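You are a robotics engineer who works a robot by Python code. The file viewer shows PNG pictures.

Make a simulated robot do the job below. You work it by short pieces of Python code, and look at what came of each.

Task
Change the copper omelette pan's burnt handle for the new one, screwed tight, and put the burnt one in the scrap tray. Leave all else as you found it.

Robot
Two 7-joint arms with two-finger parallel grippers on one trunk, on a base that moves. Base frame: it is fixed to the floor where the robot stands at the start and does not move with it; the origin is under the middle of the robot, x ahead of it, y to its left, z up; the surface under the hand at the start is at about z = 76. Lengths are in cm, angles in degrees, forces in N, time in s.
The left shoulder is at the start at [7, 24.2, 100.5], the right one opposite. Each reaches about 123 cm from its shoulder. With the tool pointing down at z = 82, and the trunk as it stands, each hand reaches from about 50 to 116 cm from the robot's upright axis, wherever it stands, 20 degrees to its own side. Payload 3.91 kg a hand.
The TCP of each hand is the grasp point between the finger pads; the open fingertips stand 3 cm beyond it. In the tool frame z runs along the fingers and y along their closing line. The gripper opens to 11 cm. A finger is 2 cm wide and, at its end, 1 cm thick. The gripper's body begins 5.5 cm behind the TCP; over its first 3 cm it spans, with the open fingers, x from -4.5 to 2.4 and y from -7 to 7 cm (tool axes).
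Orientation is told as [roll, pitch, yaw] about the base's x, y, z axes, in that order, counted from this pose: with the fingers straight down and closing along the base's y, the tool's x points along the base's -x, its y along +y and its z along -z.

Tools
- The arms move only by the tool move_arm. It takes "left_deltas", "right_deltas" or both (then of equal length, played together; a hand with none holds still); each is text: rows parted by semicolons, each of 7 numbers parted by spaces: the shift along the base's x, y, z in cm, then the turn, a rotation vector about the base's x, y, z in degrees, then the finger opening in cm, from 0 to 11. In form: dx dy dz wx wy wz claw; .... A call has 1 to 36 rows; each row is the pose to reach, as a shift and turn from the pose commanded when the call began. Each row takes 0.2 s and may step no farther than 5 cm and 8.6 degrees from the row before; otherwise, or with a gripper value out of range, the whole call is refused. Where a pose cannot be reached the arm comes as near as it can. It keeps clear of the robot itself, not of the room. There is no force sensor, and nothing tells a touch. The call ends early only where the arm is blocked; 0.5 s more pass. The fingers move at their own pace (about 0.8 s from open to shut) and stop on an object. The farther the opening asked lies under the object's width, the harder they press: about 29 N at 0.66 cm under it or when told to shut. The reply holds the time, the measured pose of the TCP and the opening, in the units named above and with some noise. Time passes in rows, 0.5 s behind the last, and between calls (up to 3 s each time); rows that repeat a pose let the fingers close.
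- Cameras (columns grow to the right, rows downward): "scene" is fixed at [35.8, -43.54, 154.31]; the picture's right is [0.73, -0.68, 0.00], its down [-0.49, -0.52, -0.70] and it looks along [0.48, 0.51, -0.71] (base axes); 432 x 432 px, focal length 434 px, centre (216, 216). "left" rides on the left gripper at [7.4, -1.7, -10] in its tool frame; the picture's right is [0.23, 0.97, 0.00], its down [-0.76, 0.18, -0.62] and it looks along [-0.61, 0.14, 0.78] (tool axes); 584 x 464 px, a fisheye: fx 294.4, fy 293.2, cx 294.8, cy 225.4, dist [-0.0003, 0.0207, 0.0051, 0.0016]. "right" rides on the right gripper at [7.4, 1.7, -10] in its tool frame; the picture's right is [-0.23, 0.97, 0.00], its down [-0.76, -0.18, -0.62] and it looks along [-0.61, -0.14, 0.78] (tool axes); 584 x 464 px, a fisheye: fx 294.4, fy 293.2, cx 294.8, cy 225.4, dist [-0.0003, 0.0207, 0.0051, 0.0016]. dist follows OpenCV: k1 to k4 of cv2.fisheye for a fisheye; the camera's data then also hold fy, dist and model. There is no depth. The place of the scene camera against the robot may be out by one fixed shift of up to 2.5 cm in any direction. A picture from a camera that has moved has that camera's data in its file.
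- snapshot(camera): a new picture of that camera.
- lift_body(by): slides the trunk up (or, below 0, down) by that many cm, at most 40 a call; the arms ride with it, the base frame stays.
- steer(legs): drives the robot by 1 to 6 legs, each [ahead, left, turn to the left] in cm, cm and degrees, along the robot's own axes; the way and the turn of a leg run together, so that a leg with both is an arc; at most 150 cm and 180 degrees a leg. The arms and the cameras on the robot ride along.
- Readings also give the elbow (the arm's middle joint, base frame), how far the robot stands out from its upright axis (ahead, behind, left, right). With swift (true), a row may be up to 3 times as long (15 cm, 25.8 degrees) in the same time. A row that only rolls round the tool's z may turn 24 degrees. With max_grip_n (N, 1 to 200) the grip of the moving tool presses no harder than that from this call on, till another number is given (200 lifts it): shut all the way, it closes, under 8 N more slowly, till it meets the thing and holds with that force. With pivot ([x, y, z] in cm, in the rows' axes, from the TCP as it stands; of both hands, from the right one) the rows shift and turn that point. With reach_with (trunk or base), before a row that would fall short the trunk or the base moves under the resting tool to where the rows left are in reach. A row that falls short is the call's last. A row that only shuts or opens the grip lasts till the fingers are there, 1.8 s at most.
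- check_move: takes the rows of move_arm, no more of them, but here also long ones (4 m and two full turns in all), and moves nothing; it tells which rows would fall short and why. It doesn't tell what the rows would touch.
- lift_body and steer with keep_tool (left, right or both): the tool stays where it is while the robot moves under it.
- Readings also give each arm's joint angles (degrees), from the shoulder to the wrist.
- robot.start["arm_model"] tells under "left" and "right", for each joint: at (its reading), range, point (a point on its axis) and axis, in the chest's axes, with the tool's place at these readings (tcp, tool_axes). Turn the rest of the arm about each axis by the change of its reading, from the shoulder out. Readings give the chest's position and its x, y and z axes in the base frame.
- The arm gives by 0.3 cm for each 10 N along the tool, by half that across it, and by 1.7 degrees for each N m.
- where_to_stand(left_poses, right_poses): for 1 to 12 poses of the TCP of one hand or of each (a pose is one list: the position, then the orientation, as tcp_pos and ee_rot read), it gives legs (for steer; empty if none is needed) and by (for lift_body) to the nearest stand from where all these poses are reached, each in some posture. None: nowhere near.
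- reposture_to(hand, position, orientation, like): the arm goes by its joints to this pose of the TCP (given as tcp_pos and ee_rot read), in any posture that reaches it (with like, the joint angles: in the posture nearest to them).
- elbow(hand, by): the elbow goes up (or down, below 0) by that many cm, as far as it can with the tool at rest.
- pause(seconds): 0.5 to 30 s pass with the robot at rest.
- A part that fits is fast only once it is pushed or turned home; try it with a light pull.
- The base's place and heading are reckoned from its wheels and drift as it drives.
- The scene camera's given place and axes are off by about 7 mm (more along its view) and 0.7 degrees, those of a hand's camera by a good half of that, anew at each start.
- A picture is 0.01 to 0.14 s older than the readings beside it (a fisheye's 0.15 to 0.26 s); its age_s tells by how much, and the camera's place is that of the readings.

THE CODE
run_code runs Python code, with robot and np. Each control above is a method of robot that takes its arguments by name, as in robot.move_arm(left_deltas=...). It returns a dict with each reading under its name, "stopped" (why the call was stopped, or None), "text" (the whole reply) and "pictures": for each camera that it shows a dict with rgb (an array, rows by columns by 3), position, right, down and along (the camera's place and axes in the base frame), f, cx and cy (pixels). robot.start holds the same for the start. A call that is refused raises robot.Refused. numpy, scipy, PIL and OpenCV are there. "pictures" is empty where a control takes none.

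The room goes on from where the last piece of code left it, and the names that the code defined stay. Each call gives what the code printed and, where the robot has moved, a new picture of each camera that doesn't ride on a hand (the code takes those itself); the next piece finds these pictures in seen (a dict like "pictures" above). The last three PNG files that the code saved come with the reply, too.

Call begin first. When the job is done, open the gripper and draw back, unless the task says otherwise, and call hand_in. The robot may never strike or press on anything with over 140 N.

Request:
begin()

```text
The code runs in /workdir/runs/start0.
clock: 0.0
left_tcp_pos: [70.5, 36.88, 93.81]
left_ee_rot: [0.0, 0.1, 0.1]
left_opening: 11.02
left_joint angles: [70.0, 57.9, -49.4, 111.3, 87.9, -115.2, 49.1]
left_elbow: [37.14, 68.59, 92.02]
right_tcp_pos: [85.3, -33.91, 95.2]
right_ee_rot: [-0.1, 0.1, 0.0]
right_opening: 10.98
right_joint angles: [77.6, 44.6, -55.0, 89.5, 79.6, -115.5, 39.6]
right_elbow: [46.67, -60.13, 93.84]
trunk travel left (down, up): [-45.0, 49.0]
robot x, y, heading: [0.04, 0.25, -0.1]
stands out: [92.0, 27.0, 78.4, 69.9]
chest position: [1.02, 0.03, 100.41]
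chest axes: [[1.0, 0.0, -0.0097], [0.0, 1.0, -0.0005], [0.0097, 0.0005, 1.0]]
at 0 s; pictures: scene
```

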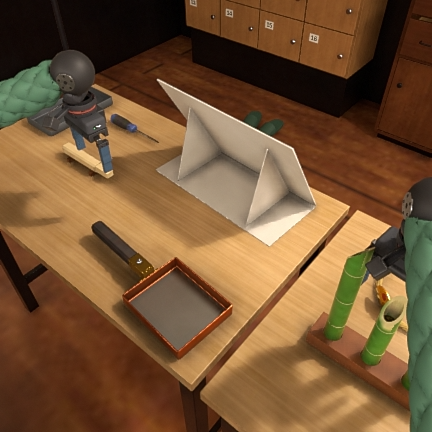

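```python
from PIL import Image
import cv2
print({k:(v if k not in('pictures',) else None) for k,v in robot.start.items()})
def save(p,name,s=1):
    im=Image.fromarray(p['rgb'])
    if s!=1: im=im.resize((int(im.width*s),int(im.height*s)),Image.LANCZOS)
    im.save(name)
P={}
for c in ['scene','left','right']:
    r=robot.snapshot(camera=c)
    p=r['pictures'][c];P[c]=p
    print({k:v for k,v in p.items() if k!='rgb'})
    save(p,c+'.png',2.5 if c=='scene' else 2)
```

```text
{'stopped': None, 'text': 'clock: 0.0\nleft_tcp_pos: [70.5, 36.88, 93.81]\nleft_ee_rot: [0.0, 0.1, 0.1]\nleft_opening: 11.02\nleft_joint angles: [70.0, 57.9, -49.4, 111.3, 87.9, -115.2, 49.1]\nleft_elbow: [37.14, 68.59, 92.02]\nright_tcp_pos: [85.3, -33.91, 95.2]\nright_ee_rot: [-0.1, 0.1, 0.0]\nright_opening: 10.98\nright_joint angles: [77.6, 44.6, -55.0, 89.5, 79.6, -115.5, 39.6]\nright_elbow: [46.67, -60.13, 93.84]\ntrunk travel left (down, up): [-45.0, 49.0]\nrobot x, y, heading: [0.04, 0.25, -0.1]\nstands out: [92.0, 27.0, 78.4, 69.9]\nchest position: [1.02, 0.03, 100.41]\nchest axes: [[1.0, 0.0, -0.0097], [0.0, 1.0, -0.0005], [0.0097, 0.0005, 1.0]]', 'clock': 0.0, 'left_tcp_pos': [70.5, 36.88, 93.81], 'left_ee_rot': [0.0, 0.1, 0.1], 'left_opening': 11.02, 'left_joint angles': [70.0, 57.9, -49.4, 111.3, 87.9, -115.2, 49.1], 'left_elbow': [37.14, 68.59, 92.02], 'right_tcp_pos': [85.3, -33.91, 95.2], 'right_ee_rot': [-0.1, 0.1, 0.0], 'right_opening': 10.98, 'right_joint angles': [77.6, 44.6, -55.0, 89.5, 79.6, -115.5, 39.6], 'right_elbow': [46.67, -60.13, 93.84], 'trunk travel left (down, up)': [-45.0, 49.0], 'robot x, y, heading': [0.04, 0.25, -0.1], 'stands out': [92.0, 27.0, 78.4, 69.9], 'chest position': [1.02, 0.03, 100.41], 'chest axes': [[1.0, 0.0, -0.0097], [0.0, 1.0, -0.0005], [0.0097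, 0.0005, 1.0]], 'pictures': None, 'arm_model': {'left': {'at': [70.03, 57.88, -49.4, 111.29, 87.86, -115.24, 49.08], 'range': [[-66.0, 170.0], [-23.0, 147.0], [-147.0, 147.0], [2.0, 144.0], [-164.0, 164.0], [-115.0, 115.0], [-172.0, 172.0]], 'point': [[6.02, 15.53, 0.14], [6.02, 24.2, 0.15], [14.16, 37.94, -2.71], [36.19, 68.51, -7.9], [48.37, 59.97, -1.0], [68.22, 36.75, 13.82], [68.32, 36.76, 8.32]], 'axis': [[0.0, -1.0, -0.0005], [0.3324, -0.0005, 0.9431], [-0.5014, -0.8471, 0.1763], [0.2674, -0.3455, -0.8995], [-0.5846, 0.6839, -0.4365], [-0.7554, -0.655, -0.0145], [-0.0183, -0.001, 0.9998]], 'slides': [False, False, False, False, False, False, False], 'tcp': [68.57, 36.77, -5.18], 'tool_axes': [[-0.9998, 0.0, -0.0183], [0.0, 1.0, 0.001], [0.0183, 0.001, -0.9998]]}, 'right': {'at': [77.64, 44.64, -55.02, 89.48, 79.6, -115.45, 39.65], 'range': [[-66.0, 170.0], [-23.0, 147.0], [-147.0, 147.0], [2.0, 144.0], [-164.0, 164.0], [-115.0, 115.0], [-172.0, 172.0]], 'point': [[6.02, -15.64, 0.13], [6.02, -24.3, 0.12], [17.32, -35.7, -2.25], [46.22, -60.13, -6.12], [59.75, -53.55, 0.39], [83.08, -33.99, 15.4], [83.18, -33.99, 9.9]], 'axis': [[0.0, -1.0, -0.0005], [-0.2045, 0.0005, -0.9789], [0.6965, -0.7026, -0.1459], [-0.2267, -0.4084, 0.8842], [0.6871, 0.5764, 0.4423], [0.638, -0.7699, 0.0122], [0.0186, -0.0005, -0.9998]], 'slides': [False, False, False, False, False, False, False], 'tcp': [83.43, -34.0, -3.59], 'tool_axes': [[-0.9998, -0.0002, -0.0186], [-0.0001, 1.0, -0.0005], [0.0186, -0.0005, -0.9998]]}}}
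{'position': array([ 35.8 , -43.54, 154.31]), 'right': array([ 0.7299, -0.6835,  0.    ]), 'down': array([-0.4876, -0.5207, -0.7008]), 'along': array([ 0.479 ,  0.5116, -0.7133]), 'f': 433.8, 'cx': 216.0, 'cy': 216.0, 'age_s': 0.075}
{'position': array([ 62.92,  35.24, 103.8 ]), 'right': array([-0.2268,  0.9739,  0.0017]), 'down': array([0.7625, 0.1765, 0.6224]), 'along': array([ 0.6059,  0.1425, -0.7827]), 'f': 294.4, 'cx': 294.8, 'cy': 225.4, 'fy': 293.2, 'dist': array([-0.0003,  0.0207,  0.0051,  0.0016]), 'model': 'fisheye', 'age_s': 0.176}
{'position': array([ 77.86, -32.15, 105.26]), 'right': array([ 0.2268,  0.974 , -0.0011]), 'down': array([ 0.7623, -0.1768,  0.6225]), 'along': array([ 0.6061, -0.142 , -0.7825]), 'f': 294.4, 'cx': 294.8, 'cy': 225.4, 'fy': 293.2, 'dist': array([-0.0003,  0.0207,  0.0051,  0.0016]), 'model': 'fisheye', 'age_s': 0.219}
at 0 s; pictures: scene.png, left.png, right.png
```

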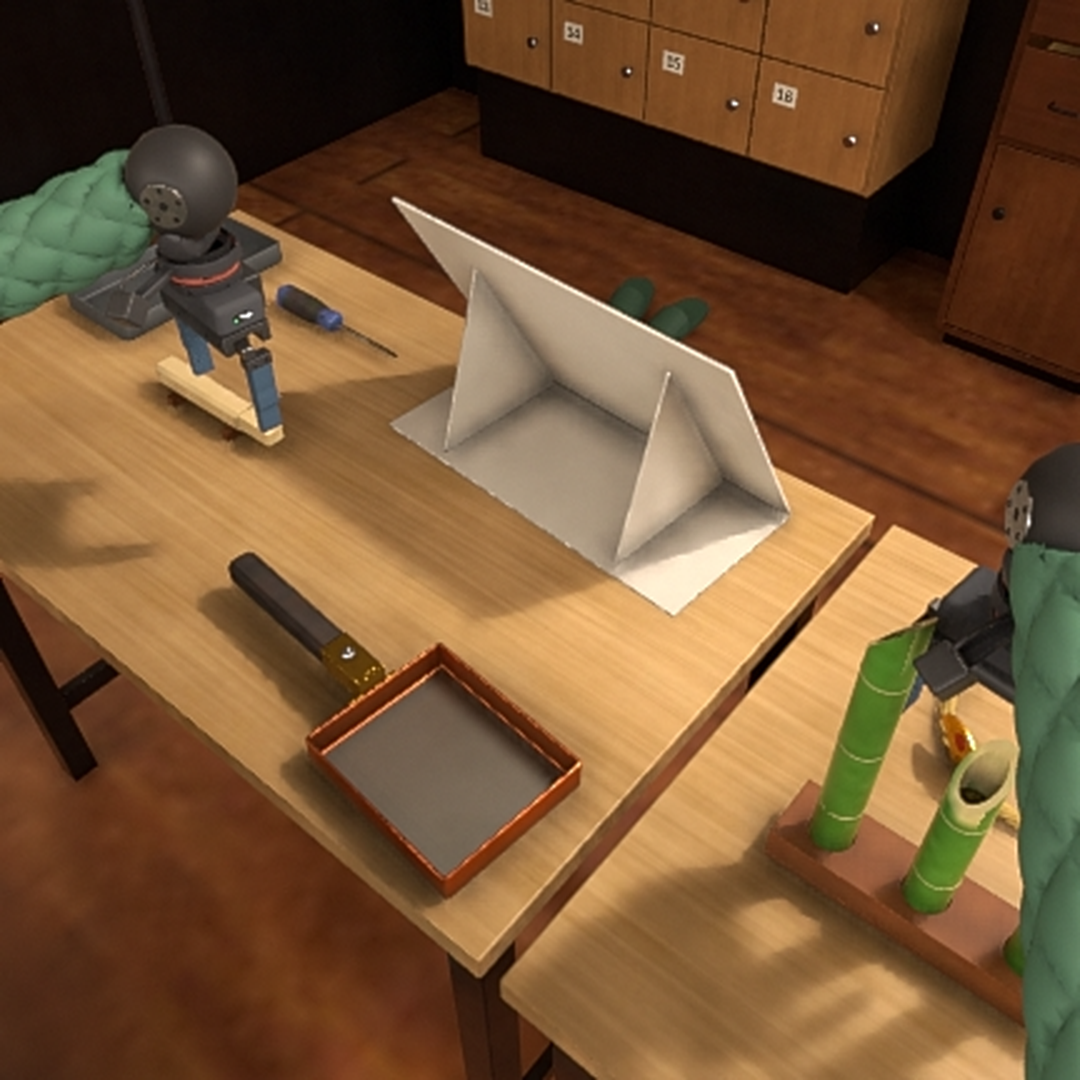

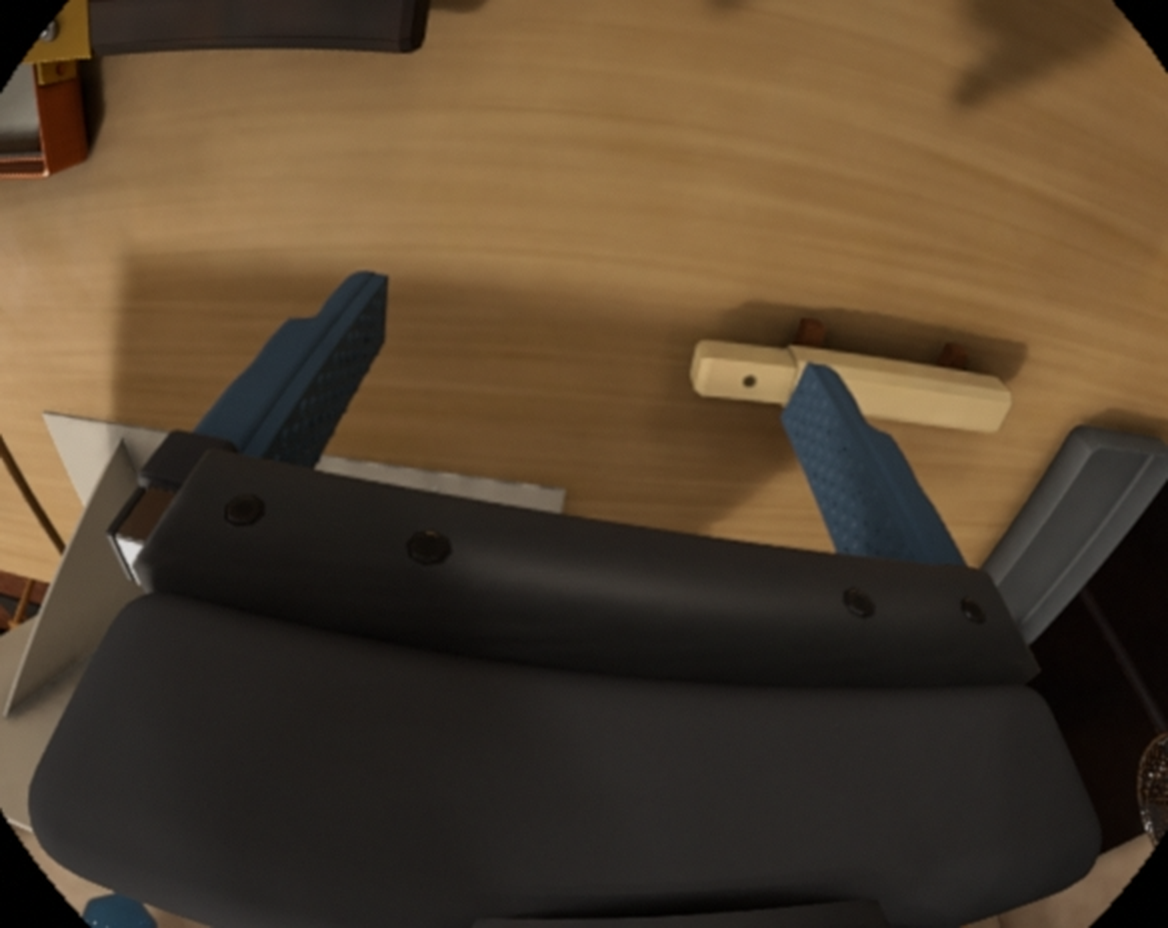

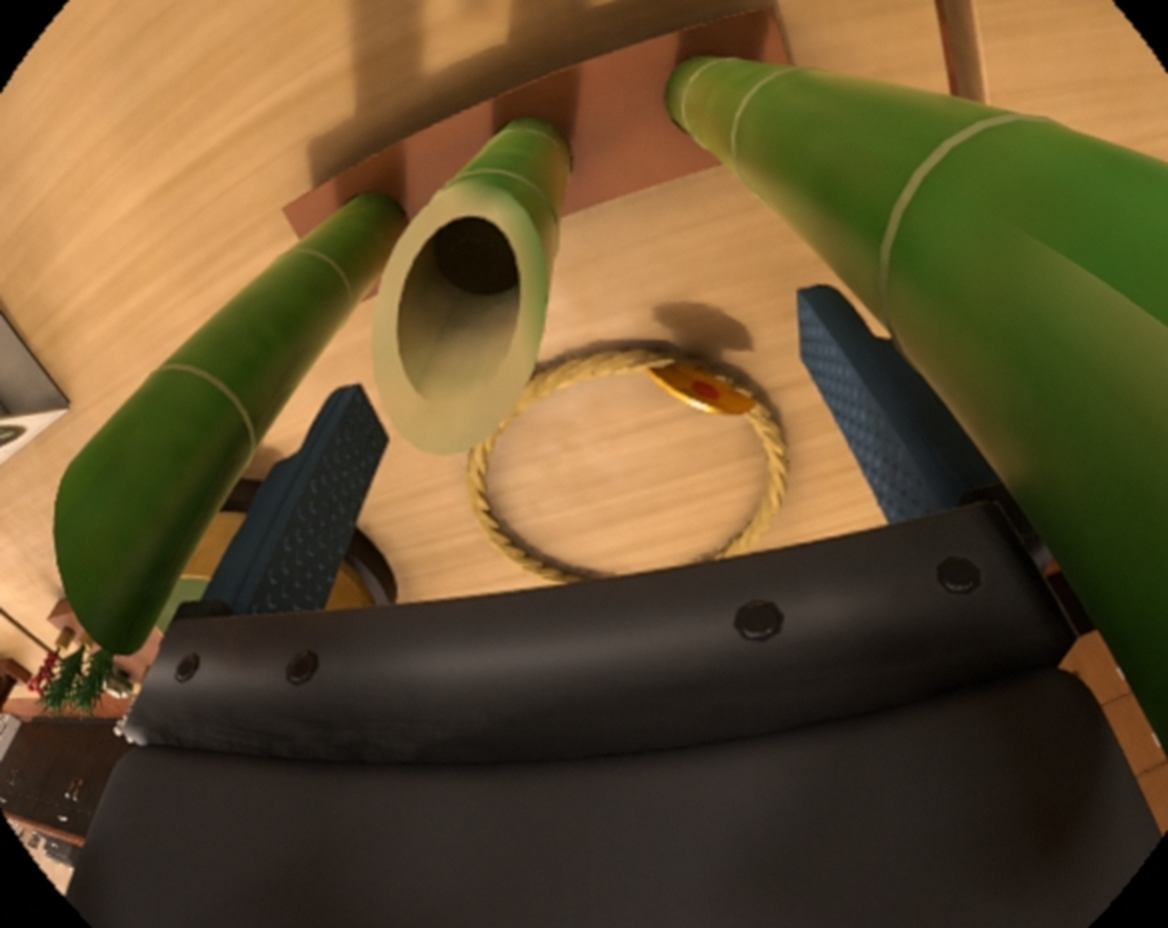

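```python
from scipy.spatial.transform import Rotation as Rot
np.set_printoptions(precision=2,suppress=True,linewidth=150)
def ray(p,u,v):
    if p.get('model')=='fisheye':
        x=(u-p['cx'])/p['f'];y=(v-p['cy'])/p['fy']
        td=np.hypot(x,y);k=p['dist'];t=td
        for i in range(20):
            t=t-(t*(1+k[0]*t**2+k[1]*t**4+k[2]*t**6+k[3]*t**8)-td)/(1+3*k[0]*t**2+5*k[1]*t**4+7*k[2]*t**6+9*k[3]*t**8)
        s=np.sin(t)/max(td,1e-9)
        d=np.array([x*s,y*s,np.cos(t)])
    else:
        d=np.array([(u-p['cx'])/p['f'],(v-p['cy'])/p['f'],1.])
    w=d[0]*np.array(p['right'])+d[1]*np.array(p['down'])+d[2]*np.array(p['along'])
    return np.array(p['position'],float),w/np.linalg.norm(w)
def proj(p,X):
    d=np.array(X,float)-p['position']
    c=np.array([d@p['right'],d@p['down'],d@p['along']])
    if p.get('model')=='fisheye':
        r=np.hypot(c[0],c[1]);t=np.arctan2(r,c[2]);k=p['dist']
        td=t*(1+k[0]*t**2+k[1]*t**4+k[2]*t**6+k[3]*t**8)
        return np.array([p['cx']+p['f']*td*c[0]/max(r,1e-9),p['cy']+p['fy']*td*c[1]/max(r,1e-9)])
    return np.array([p['cx']+p['f']*c[0]/c[2],p['cy']+p['f']*c[1]/c[2]])
def onz(p,u,v,z):
    o,d=ray(p,u,v);return o+d*(z-o[2])/d[2]
def tri(obs):
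    A=np.zeros((3,3));b=np.zeros(3)
    R=[ray(*o) for o in obs]
    for o,d in R:
        M=np.eye(3)-np.outer(d,d);A+=M;b+=M@o
    X=np.linalg.solve(A,b)
    return X,[round(float(np.linalg.norm(np.cross(X-o,d))),2) for o,d in R]
S=P['scene']
for n,(u,v,z) in dict(screw=(347,654,81),hend=(240,565,82),panc1=(440,645,80),panc2=(580,765,80),panc3=(446,882,80),panc4=(308,742,80),sd_tip=(396,355,77),sd_end=(283,293,77.5),nh1=(165,368,79),nh2=(278,436,79),tray1=(130,338,77),tray2=(280,243,78),tray3=(70,298,78),sign1=(390,426,76),sign2=(676,614,76),sign3=(790,518,76),tabc=(480,965,76),tabc2=(873,517,76),bam1=(835,835,78),bam2=(928,895,78)).items():
    print(n,onz(S,u/2.5,v/2.5,z))
L=P['left'];R_=P['right']
print(tri([(S,347/2.5,654/2.5),(L,48/2,32/2)]))
print(tri([(S,240/2.5,565/2.5),(L,420/2,10/2)]))
print(tri([(S,165/2.5,368/2.5),(L,1003/2,400/2)]))
print(tri([(S,390/2.5,426/2.5),(L,565/2,490/2)]))
print(tri([(S,676/2.5,614/2.5),(L,45/2,413/2)]))
print('bam2 top',tri([(S,980/2.5,780/2.5),(R_,460/2,320/2)]))
for u,v in [(700,95),(530,150),(375,225)]: print(onz(R_,u/2,v/2,78))
# tall bamboo top
o,d=ray(S,935/2.5,620/2.5)
for z in (95,100,105,110): print(o+d*(z-o[2])/d[2])
```

```text
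screw [63.55 10.35 81.  ]
hend [62.15 24.73 82.  ]
panc1 [70.47  6.33 80.  ]
panc2 [ 70.83 -10.8   80.  ]
panc3 [ 56.64 -11.2   80.  ]
panc4 [56.23  5.85 80.  ]
sd_tip [96.38 46.46 77.  ]
sd_end [93.66 66.35 77.5 ]
nh1 [73.81 60.33 79.  ]
nh2 [76.53 41.16 79.  ]
tray1 [74.79 71.47 77.  ]
tray2 [99.84 76.19 78.  ]
tray3 [73.   83.07 78.  ]
sign1 [88.36 37.37 76.  ]
sign2 [91.08 -3.38 76.  ]
sign3 [109.41  -2.7   76.  ]
tabc [ 55.42 -16.16  76.  ]
tabc2 [115.79  -8.47  76.  ]
bam1 [ 81.8 -28.   78. ]
bam2 [ 82.79 -35.72  78.  ]
(array([63.44, 10.68, 80.56]), [0.26, 0.26])
(array([62.78, 28.05, 78.65]), [0.62, 0.62])
(array([76.22, 69.75, 72.5 ]), [0.97, 0.97])
(array([89.99, 39.85, 73.63]), [0.04, 0.04])
(array([91.34, -3.1 , 75.28]), [0.21, 0.21])
bam2 top (array([ 81.81, -35.54,  94.89]), [0.33, 0.33])
[ 80.57 -27.84  78.  ]
[ 81.48 -35.77  78.  ]
[ 82.84 -44.09  78.  ]
[ 90.76 -26.15  95.  ]
[ 86.13 -27.62 100.  ]
[ 81.49 -29.09 105.  ]
[ 76.86 -30.55 110.  ]
at 0 s; pictures: none, as the robot has not moved
```

```python
ST={}
def upd(r):
    for k,v in r.items():
        if k not in('pictures','text'): ST[k]=v
    return r
upd(robot.start)
def rows2s(rows): return '; '.join(' '.join('%.3f'%x for x in r) for r in rows)
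def show(r=None):
    for h in('left','right'):
        print(h,ST[h+'_tcp_pos'],ST[h+'_ee_rot'],'open',ST[h+'_opening'],'J',ST[h+'_joint angles'],'elb',ST[h+'_elbow'])
    print('t',ST['clock'],'stopped',ST['stopped'],'chest',ST['chest position'],'base',ST['robot x, y, heading'])
rows=[[0,0,z,0,0,0,11] for z in np.arange(2,25,2)]
r=robot.check_move(right_deltas=rows2s(rows));print(r['text'])
r=upd(robot.move_arm(right_deltas=rows2s(rows)));print(r['text'])
p=robot.snapshot(camera='right')['pictures']['right'];save(p,'right.png',1.5)
```

```text
every row is in reach
clock: 3.6
left_tcp_pos: [70.5, 36.87, 93.82]
left_ee_rot: [0.0, 0.1, 0.1]
left_opening: 11.02
left_joint angles: [70.1, 57.9, -49.5, 111.3, 87.9, -115.2, 49.1]
left_elbow: [37.02, 68.49, 92.17]
right_tcp_pos: [85.1, -34.17, 119.3]
right_ee_rot: [-0.1, 0.2, 0.0]
right_opening: 10.98
right_joint angles: [111.3, 42.7, -80.9, 76.2, 100.3, -115.9, 37.1]
right_elbow: [46.25, -58.38, 116.34]
right joints allow a turn about the tool's z of: [140.0, -200.0]
trunk travel left (down, up): [-45.0, 49.0]
robot x, y, heading: [0.04, 0.25, -0.1]
stands out: [91.8, 27.0, 78.4, 67.0]
chest position: [0.96, 0.1, 100.55]
chest axes: [[1.0, 0.0, -0.0096], [0.0, 1.0, -0.0006], [0.0096, 0.0006, 1.0]]
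at 4 s; pictures: scene, right.png
```

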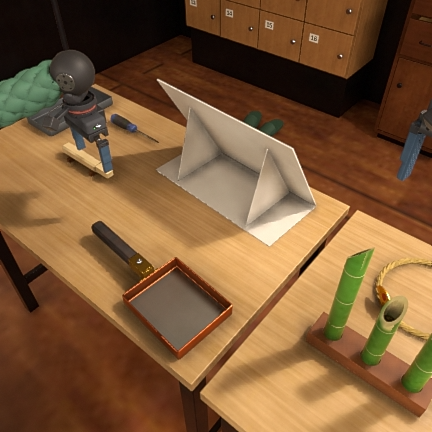

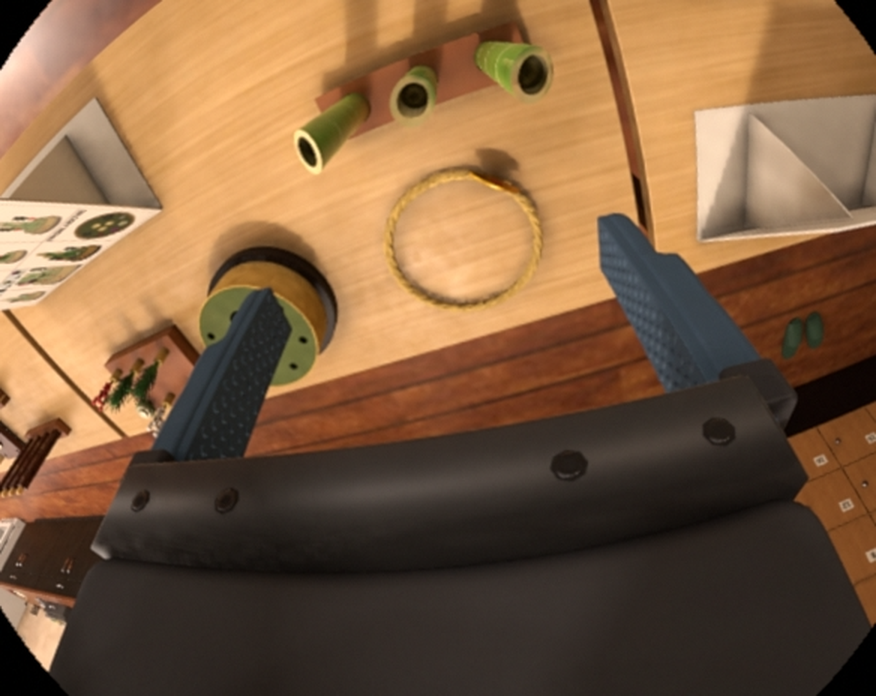

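```python
R0=np.diag([-1.,1,-1])
def rpy2R(rpy): return Rot.from_euler('xyz',rpy,degrees=True).as_matrix()@R0
def R2rpy(R): return Rot.from_matrix(R@R0.T).as_euler('xyz',degrees=True)
def pose(h): return np.array(ST[h+'_tcp_pos'],float),rpy2R(ST[h+'_ee_rot'])
r=upd(robot.lift_body(by=18,keep_tool='both'));print(r['text'])
```

```text
clock: 6.9
left_tcp_pos: [70.3, 36.85, 93.82]
left_ee_rot: [0.0, 0.2, 0.1]
left_opening: 11.02
left_joint angles: [57.1, 60.4, -54.4, 112.8, 77.5, -101.3, 46.2]
left_elbow: [33.02, 69.92, 104.28]
right_tcp_pos: [85.03, -34.25, 119.23]
right_ee_rot: [-0.1, 0.2, 0.0]
right_opening: 10.98
right_joint angles: [101.5, 48.8, -84.7, 87.8, 96.9, -103.9, 40.2]
right_elbow: [44.53, -62.47, 126.6]
trunk travel left (down, up): [-63.0, 31.0]
robot x, y, heading: [0.04, 0.25, -0.1]
stands out: [91.3, 27.0, 79.4, 71.1]
chest position: [1.16, 0.04, 118.12]
chest axes: [[1.0, 0.0, -0.0094], [0.0, 1.0, -0.0004], [0.0094, 0.0004, 1.0]]
at 7 s; pictures: scene
```

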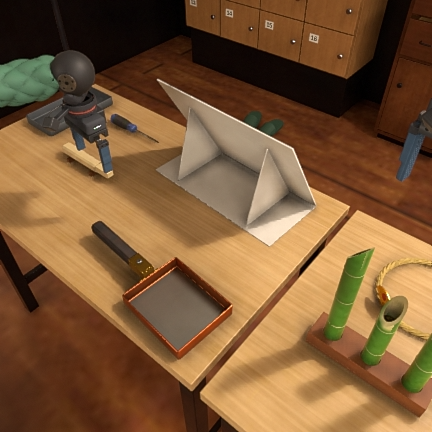

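```python
CMD={h:list(pose(h))+[11.] for h in('left','right')}
def sync(h):
    p,R=pose(h);CMD[h][0]=p;CMD[h][1]=R
def plan(h,pos=None,R=None,op=None,step=3.,astep=6.,minrows=1):
    p0,Rc,o0=CMD[h]
    pos=p0 if pos is None else np.array(pos,float)
    if R is None: R=Rc
    elif np.shape(R)==(3,): R=rpy2R(R)
    op=o0 if op is None else op
    d=pos-p0;w=Rot.from_matrix(R@Rc.T).as_rotvec(degrees=True)
    n=int(max(minrows,np.ceil(np.linalg.norm(d)/step-1e-6),np.ceil(np.linalg.norm(w)/astep-1e-6)))
    return pos,R,op,d,w,n
def goto(h,pos=None,R=None,op=None,step=3.,astep=6.,hold=0,check=True,quiet=False,**kw):
    pos,R,op,d,w,n=plan(h,pos,R,op,step,astep)
    if n+hold>36:
        k=int(np.ceil(n/(36-hold)));p0,Rc,_=CMD[h]
        for i in range(1,k+1):
            r=goto(h,p0+d*i/k,Rot.from_rotvec(w*i/k,degrees=True).as_matrix()@Rc,op,step,astep,hold if i==k else 0,check,quiet or i<k,**kw)
            if r is None or r['stopped']: return r
        return r
    rows=[list(d*i/n)+list(w*i/n)+[op] for i in range(1,n+1)]
    rows+= [rows[-1]]*hold
    s=rows2s(rows)
    if check:
        c=robot.check_move(**{h+'_deltas':s})
        if 'every row is in reach' not in c['text']:
            print('CHECK:',c['text']);return None
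    r=upd(robot.move_arm(**{h+'_deltas':s},**kw))
    if r['stopped']:
        print('STOPPED',r['stopped']);sync(h);CMD[h][2]=op
    else: CMD[h]=[pos,R,op]
    if not quiet:
        p,Rm=pose(h)
        print(h,'at',p,ST[h+'_ee_rot'],'err',p-pos,Rot.from_matrix(Rm@R.T).as_rotvec(degrees=True),'open',ST[h+'_opening'],'J',ST[h+'_joint angles'])
    return r
PIC={}
def snap(c,name=None,s=2,write=True):
    r=robot.snapshot(camera=c);p=r['pictures'][c]
    name=name or c
    p['tcp']=pose(c) if c!='scene' else None
    PIC[name]=p
    if write: save(p,name+'.png',s)
    return p
def crop(p,u,v,hw,name,size=900,hh=None,grid=True,gain=1.):
    hh=hh or hw
    s=size/(2*hw)
    M=np.array([[s,0,(hw-u)*s],[0,s,(hh-v)*s]])
    im=cv2.warpAffine(p['rgb'],M,(int(size),int(size*hh/hw)),flags=cv2.INTER_CUBIC)
    if gain!=1: im=(255*(im/255.)**(1/gain)).clip(0,255).astype(np.uint8)
    if grid:
        st=5 if hw<=25 else 10 if hw<=60 else 20 if hw<=130 else 50
        for x in range(int(np.ceil((u-hw)/st))*st,int(u+hw)+1,st):
            X=int(round((x-u+hw)*s));cv2.line(im,(X,0),(X,10),(0,255,255),1);cv2.putText(im,str(x),(X-12,24),0,.42,(0,255,255),1)
        for y in range(int(np.ceil((v-hh)/st))*st,int(v+hh)+1,st):
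            Y=int(round((y-v+hh)*s));cv2.line(im,(0,Y),(10,Y),(0,255,255),1);cv2.putText(im,str(y),(12,Y+4),0,.42,(0,255,255),1)
    if name: Image.fromarray(im).save(name+'.png')
    return im
goto('left',[63,13,93],[0,0,0])
p=snap('left','a1')
```

```text
left at [62.99 12.96 92.97] [0.0, 0.1, 0.1] err [-0.01 -0.04 -0.03] [-0.   0.1  0.1] open 11.02 J [65.7, 43.8, -68.9, 122.9, 76.8, -102.2, 74.3]
at 10 s; pictures: scene, a1.png
```

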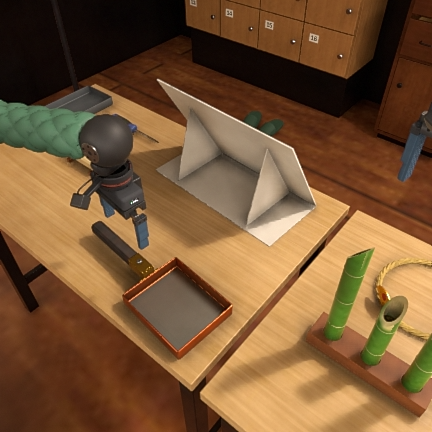

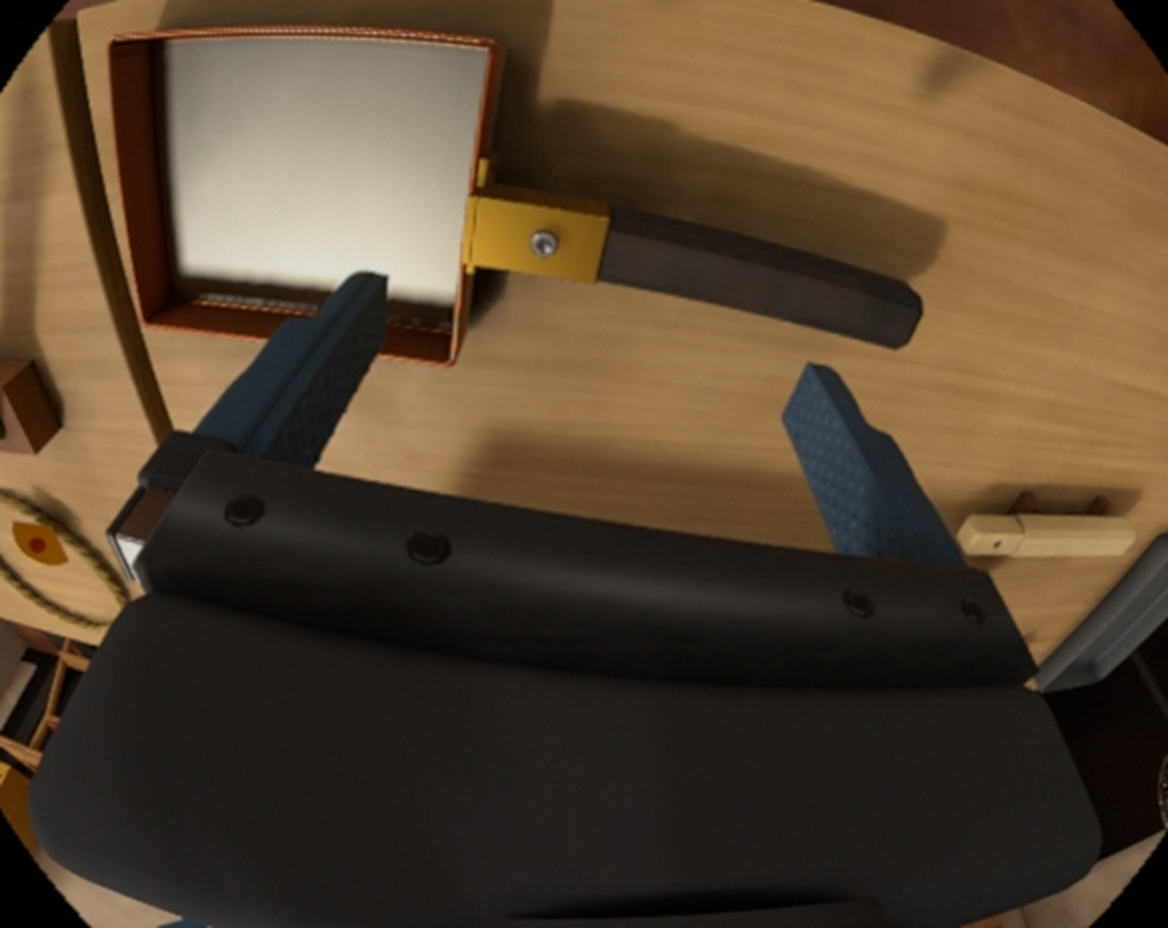

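```python
goto('left',[65,10.5,87.5],[0,0,0])
p=snap('left','a2')
X=tri([(PIC['a1'],272,121.5),(S,347/2.5,654/2.5)])[0];print(X)
u,v=proj(p,X);print(u,v)
crop(p,u,v,60,'c1')
crop(PIC['a1'],272,121,40,'c2')
```

```text
left at [64.96 10.47 87.45] [0.1, 0.2, 0.1] err [-0.04 -0.03 -0.05] [0.1 0.2 0.1] open 11.02 J [63.7, 40.8, -72.3, 118.5, 72.1, -99.0, 73.1]
[63.65 11.17 79.8 ]
308.90235741340246 132.9055293083768
at 11 s; pictures: scene, a2.png, c1.png, c2.png
```

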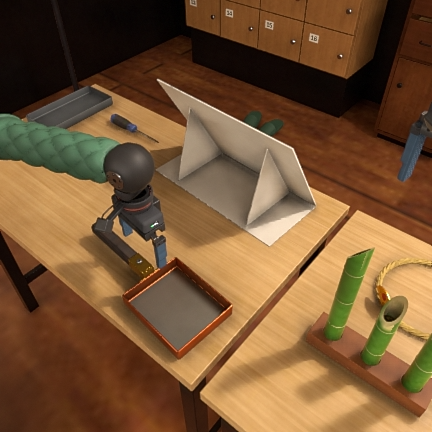

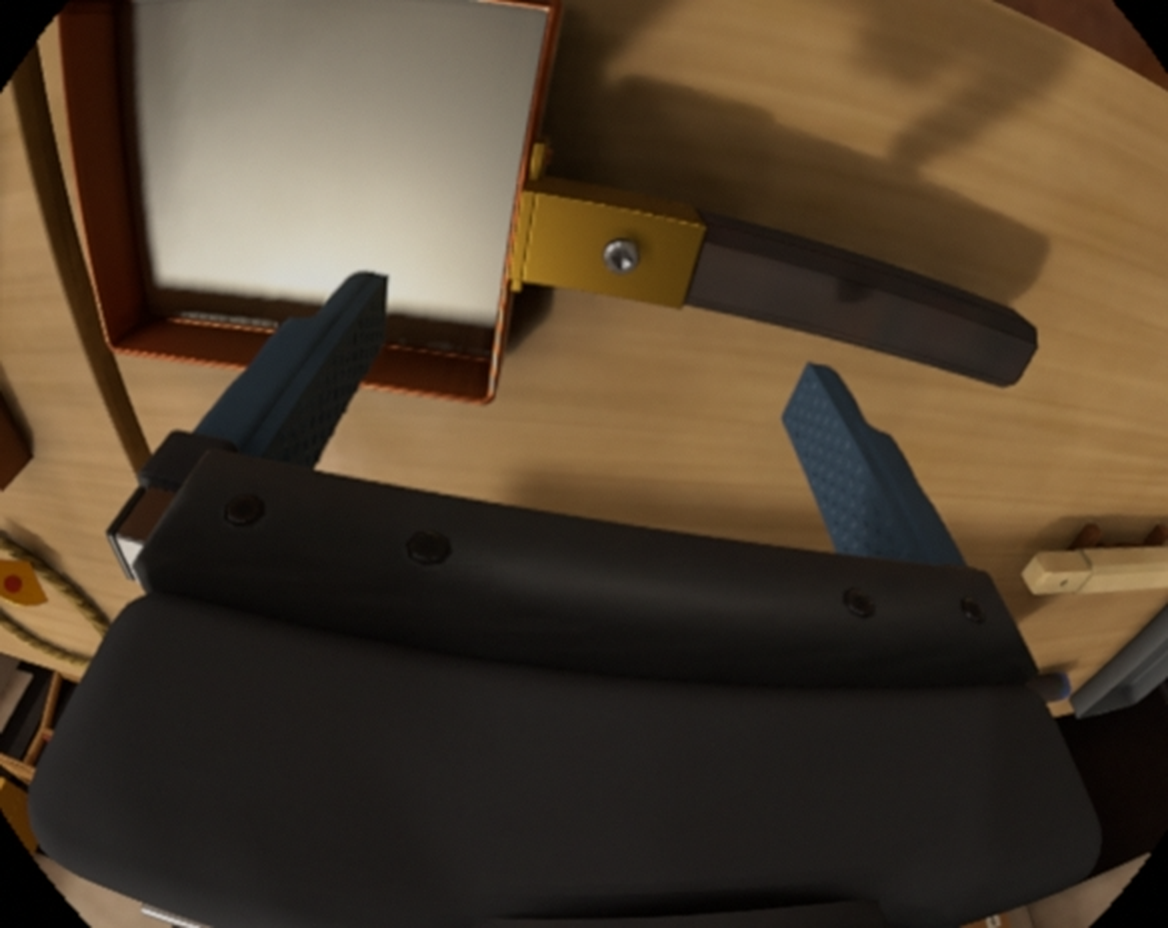

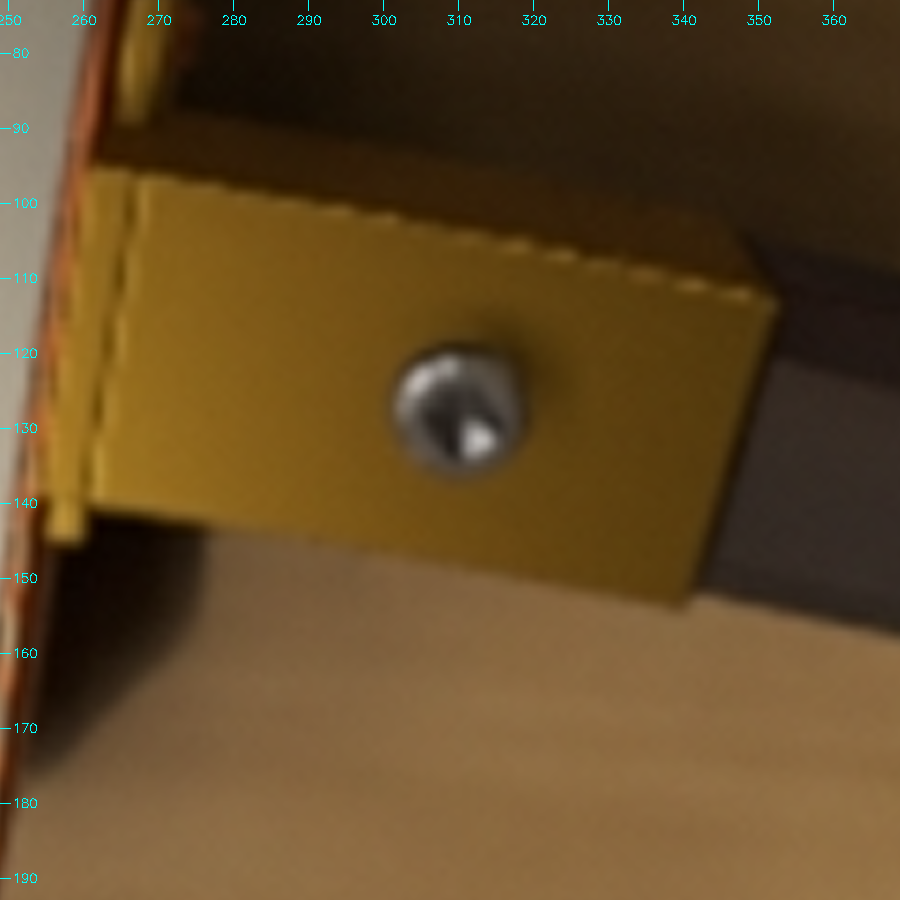

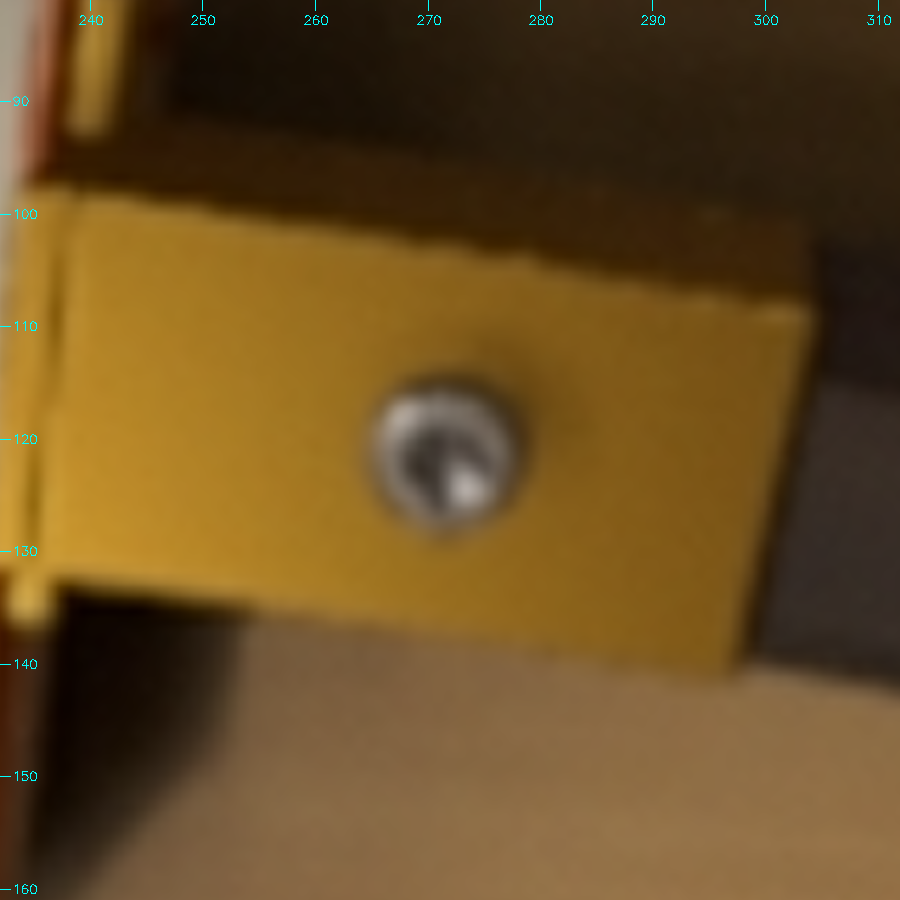

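```python
goto('left',[65,10.5,97],[0,0,0],quiet=True)
goto('left',[72,45,100],[0,0,0],quiet=True)
goto('left',[76,52,90],[0,0,0])
p=snap('left','b1')
goto('left',[78,58,100],[0,0,0],quiet=True)
goto('left',[92,62,96],[0,0,0])
p=snap('left','b2')
```

```text
left at [76.02 51.9  90.23] [0.1, -0.2, 0.0] err [ 0.02 -0.1   0.23] [ 0.1 -0.2  0. ] open 11.02 J [66.5, 67.3, -68.5, 98.2, 80.7, -90.3, 29.1]
left at [91.95 62.06 96.03] [0.1, -0.1, 0.0] err [-0.05  0.06  0.03] [ 0.1 -0.1  0. ] open 11.02 J [76.7, 53.9, -68.6, 64.8, 78.1, -95.4, 8.8]
at 21 s; pictures: scene, b1.png, b2.png
```

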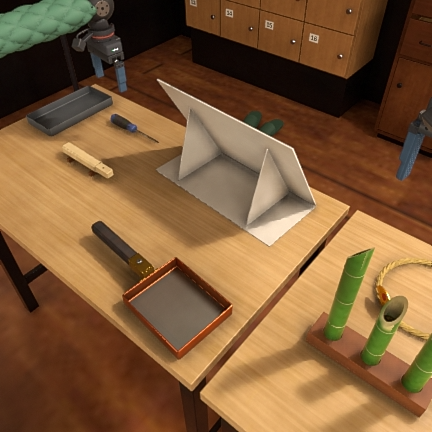

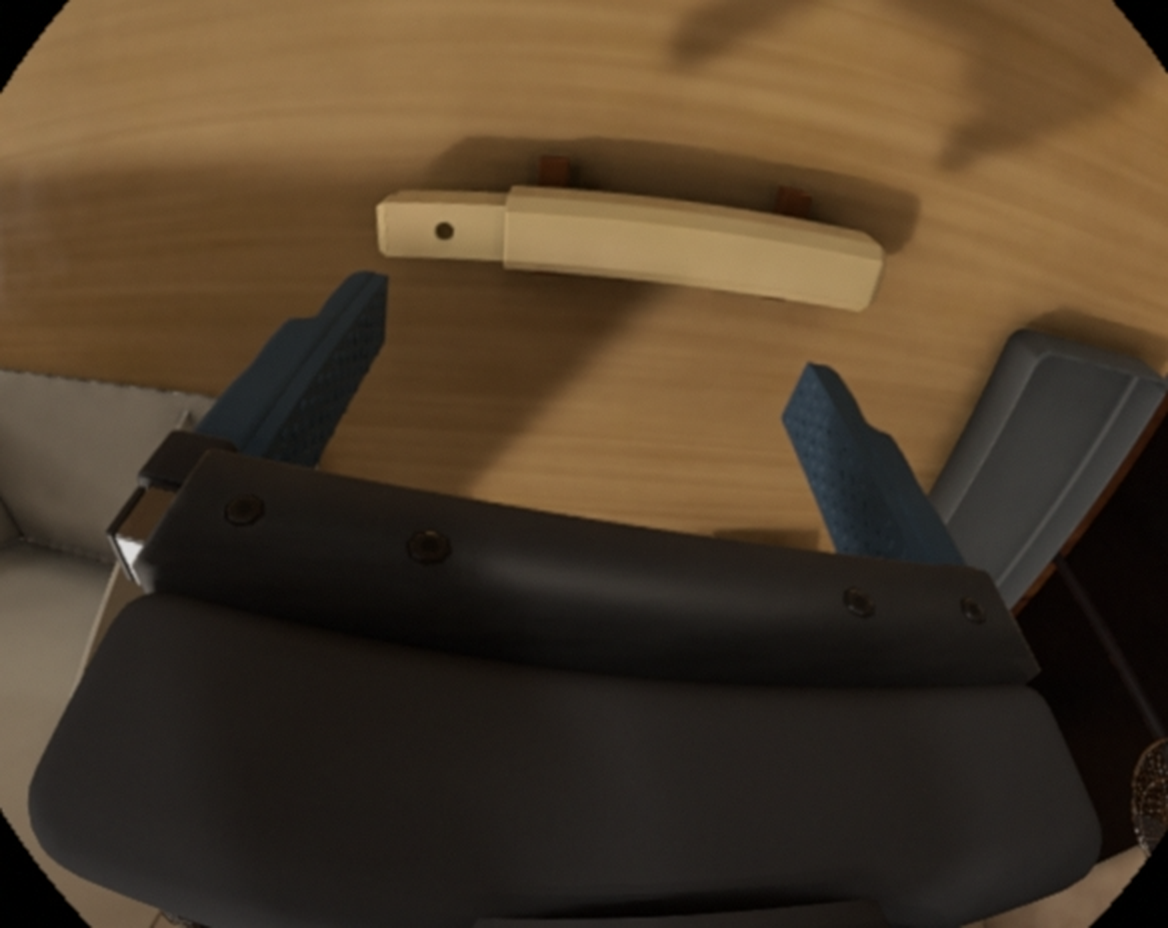

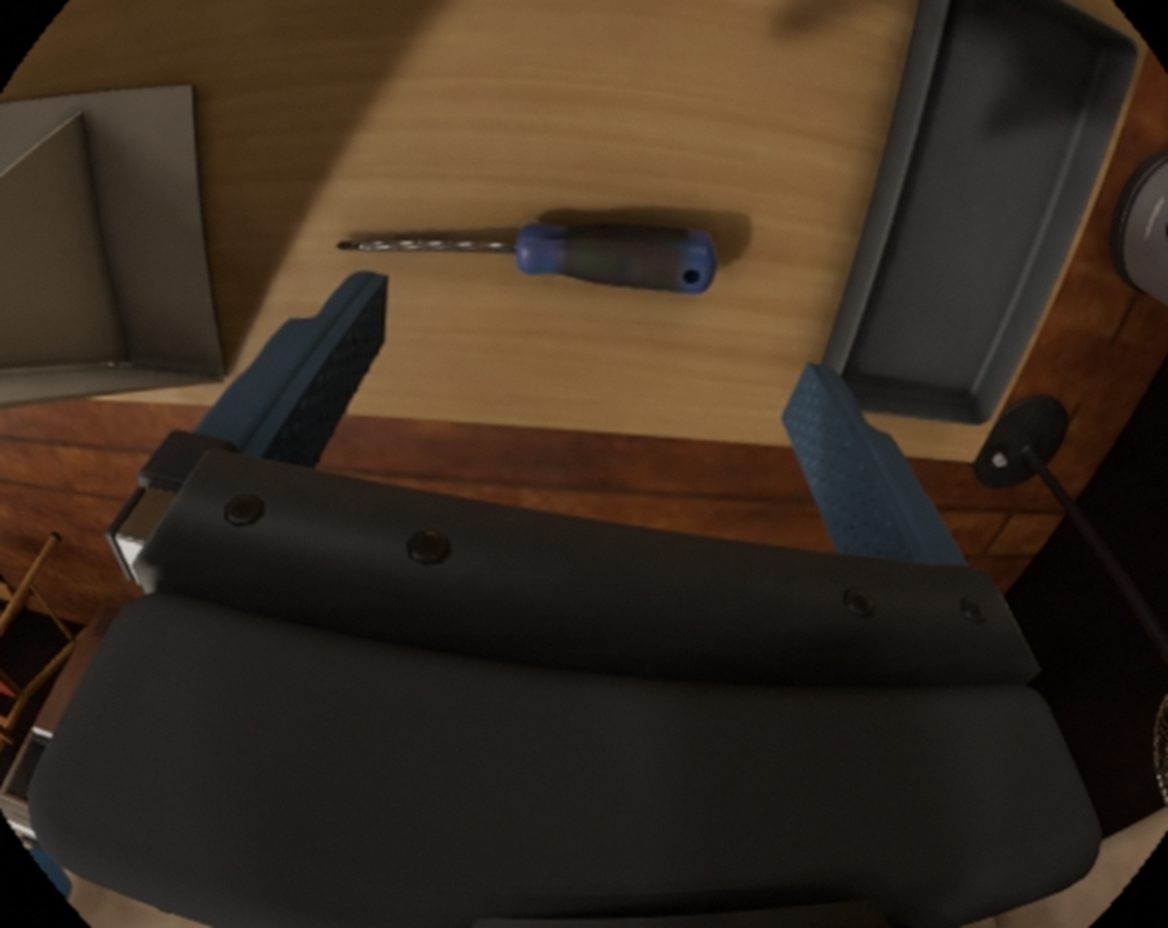

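```python
for z in (95,100,105): print(onz(S,393/2.5,198/2.5,z),onz(S,735/2.5,370/2.5,z))
goto('left',[95,58,112],[0,0,0],quiet=True)
for pos,rpy in [([112,50,112],[0,0,-90]),([116,45,112],[0,0,-90]),([112,40,115],[0,0,-120]),([120,45,112],[-15,0,-90])]:
    _,R,op,d,w,n=plan('left',pos,rpy)
    print(pos,rpy,robot.check_move(left_deltas=rows2s([list(d)+list(w)+[11]]))['text'])
```

```text
[100.11  49.04  95.  ] [103.29   2.69  95.  ]
[ 94.69  41.23 100.  ] [ 97.6   -1.21 100.  ]
[ 89.27  33.43 105.  ] [ 91.91  -5.11 105.  ]
[112, 50, 112] [0, 0, -90] left hand would fall short: row 1 (row 1: the arm is stretched; short by 5.7 cm and 27.0 degrees; no clear posture reaches the last pose from here; it does with the base 20.0 cm ahead and 0.0 to the left; with reach_with the robot looks for a place from which the rows are in reach)
[116, 45, 112] [0, 0, -90] left hand would fall short: row 1 (row 1: the arm is stretched; short by 10.0 cm and 37.0 degrees; no clear posture reaches the last pose from here; it does with the base 20.0 cm ahead and 0.0 to the left; with reach_with the robot looks for a place from which the rows are in reach)
[112, 40, 115] [0, 0, -120] left hand would fall short: row 1 (row 1: the arm is stretched; short by 5.1 cm and 24.0 degrees; no clear posture reaches the last pose from here; it does with the base 10.0 cm ahead and 0.0 to the left and the trunk moved by 15.0; with reach_with the robot looks for a place from which the rows are in reach)
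[120, 45, 112] [-15, 0, -90] left hand would fall short: row 1 (row 1: the arm is stretched; short by 17.4 cm and 56.0 degrees; no clear posture reaches the last pose from here; it does with the base 30.0 cm ahead and 0.0 to the left; with reach_with the robot looks for a place from which the rows are in reach)
at 23 s; pictures: scene
```

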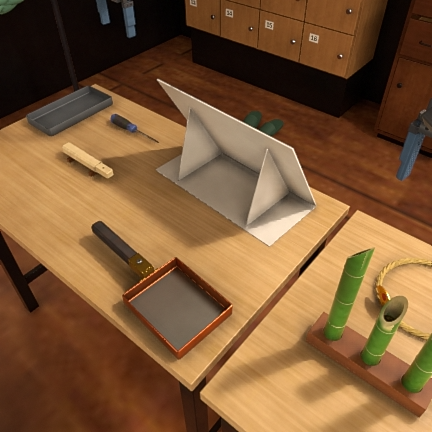

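```python
r=upd(robot.lift_body(by=15));show();sync('left');sync('right')
for pos,rpy in [([103,30,120],[0,0,-150]),([103,30,120],[0,0,150]),([106,30,120],[0,0,-150]),([106,30,120],[0,0,150]),([108,40,118],[0,8,-130]),([108,40,118],[0,8,150])]:
    _,R,op,d,w,n=plan('left',pos,rpy)
    print(pos,rpy,robot.check_move(left_deltas=rows2s([list(d)+list(w)+[11]]))['text'])
```

```text
left [94.77, 57.84, 126.8] [0.1, -0.1, 0.0] open 11.02 J [87.2, 48.8, -67.4, 61.2, 77.9, -106.2, 10.2] elb [45.31, 62.8, 133.34]
right [85.15, -33.98, 134.21] [-0.1, 0.2, 0.0] open 10.98 J [101.4, 49.1, -84.5, 88.3, 96.8, -103.8, 40.4] elb [44.23, -62.87, 141.32]
t 25.2 stopped None chest [1.49, 0.15, 133.47] base [0.04, 0.25, -0.1]
[103, 30, 120] [0, 0, -150] every row is in reach
[103, 30, 120] [0, 0, 150] every row is in reach
[106, 30, 120] [0, 0, -150] every row is in reach
[106, 30, 120] [0, 0, 150] every row is in reach
[108, 40, 118] [0, 8, -130] every row is in reach
[108, 40, 118] [0, 8, 150] every row is in reach
at 25 s; pictures: scene
```

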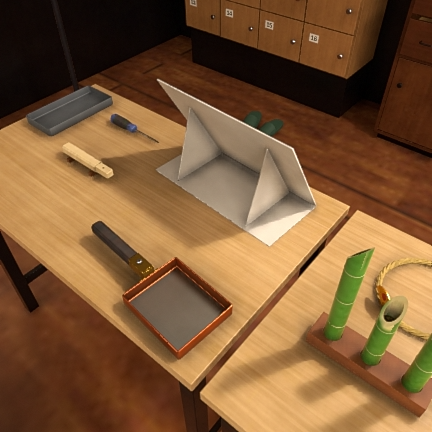

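```python
goto('left',[108,28,116],[0,0,-155])
p=snap('left','card')
```

```text
left at [107.95  27.68 116.06] [-0.1, -0.3, -155.2] err [-0.05 -0.32  0.06] [-0.04  0.31 -0.2 ] open 11.02 J [86.8, 22.1, -76.1, 42.7, 78.6, -96.1, -135.6]
at 31 s; pictures: scene, card.png
```

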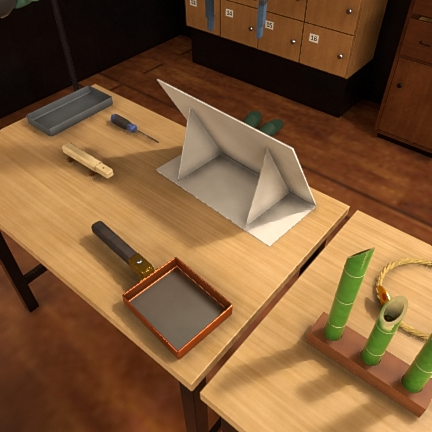

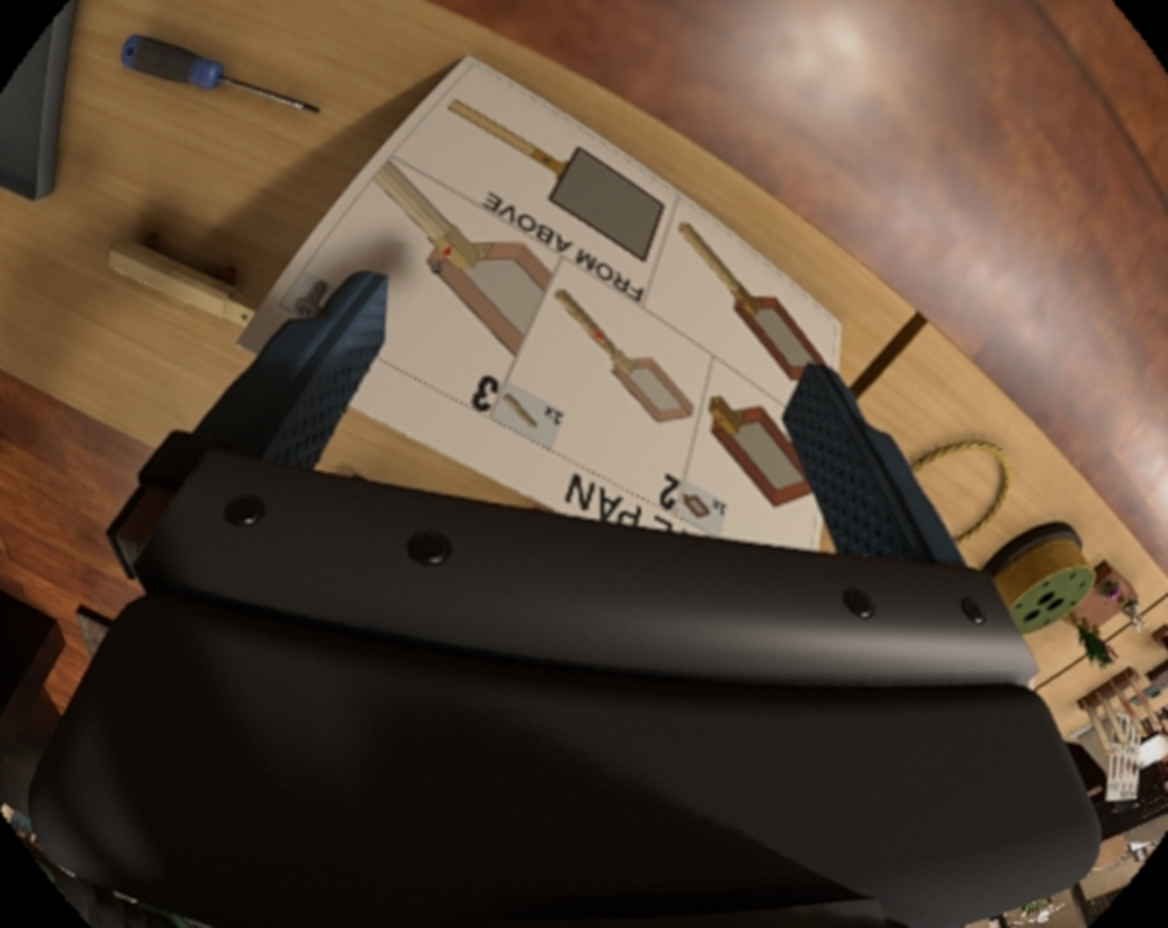

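```python
def projN(p,X):
    d=np.asarray(X,float)-p['position']
    x=d@p['right'];y=d@p['down'];z=d@p['along']
    if p.get('model')=='fisheye':
        r=np.maximum(np.hypot(x,y),1e-9);t=np.arctan2(r,z);k=p['dist']
        td=t*(1+k[0]*t**2+k[1]*t**4+k[2]*t**6+k[3]*t**8)
        return p['cx']+p['f']*td*x/r,p['cy']+p['fy']*td*y/r
    return p['cx']+p['f']*x/z,p['cy']+p['f']*y/z
def ortho(p,c,ex,ey,w,h,ppc,name=None,gain=1.):
    a=(np.arange(int(w*ppc))/ppc-w/2);b=(np.arange(int(h*ppc))/ppc-h/2)
    X=np.array(c,float)+a[None,:,None]*np.array(ex,float)+b[:,None,None]*np.array(ey,float)
    u,v=projN(p,X)
    im=cv2.remap(p['rgb'],u.astype(np.float32),v.astype(np.float32),cv2.INTER_CUBIC)
    if gain!=1: im=(255*(im/255.)**(1/gain)).clip(0,255).astype(np.uint8)
    if name: Image.fromarray(im).save(name+'.png')
    return im
ortho(PIC['card'],[102,18,88],[0,1,0],[.47,0,-.88],50,36,24,'c1')
goto('left',[105,22,113],[0,-10,-175])
p=snap('left','card2',write=False)
ortho(p,[102,18,88],[0,1,0],[.47,0,-.88],50,36,24,'c2')
```

```text
left at [104.92  22.01 113.21] [0.0, -10.3, -175.2] err [-0.08  0.01  0.21] [-0.03  0.3  -0.2 ] open 11.02 J [84.9, 18.6, -75.4, 42.0, 81.6, -103.5, -152.2]
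at 33 s; pictures: scene, c1.png, c2.png
```

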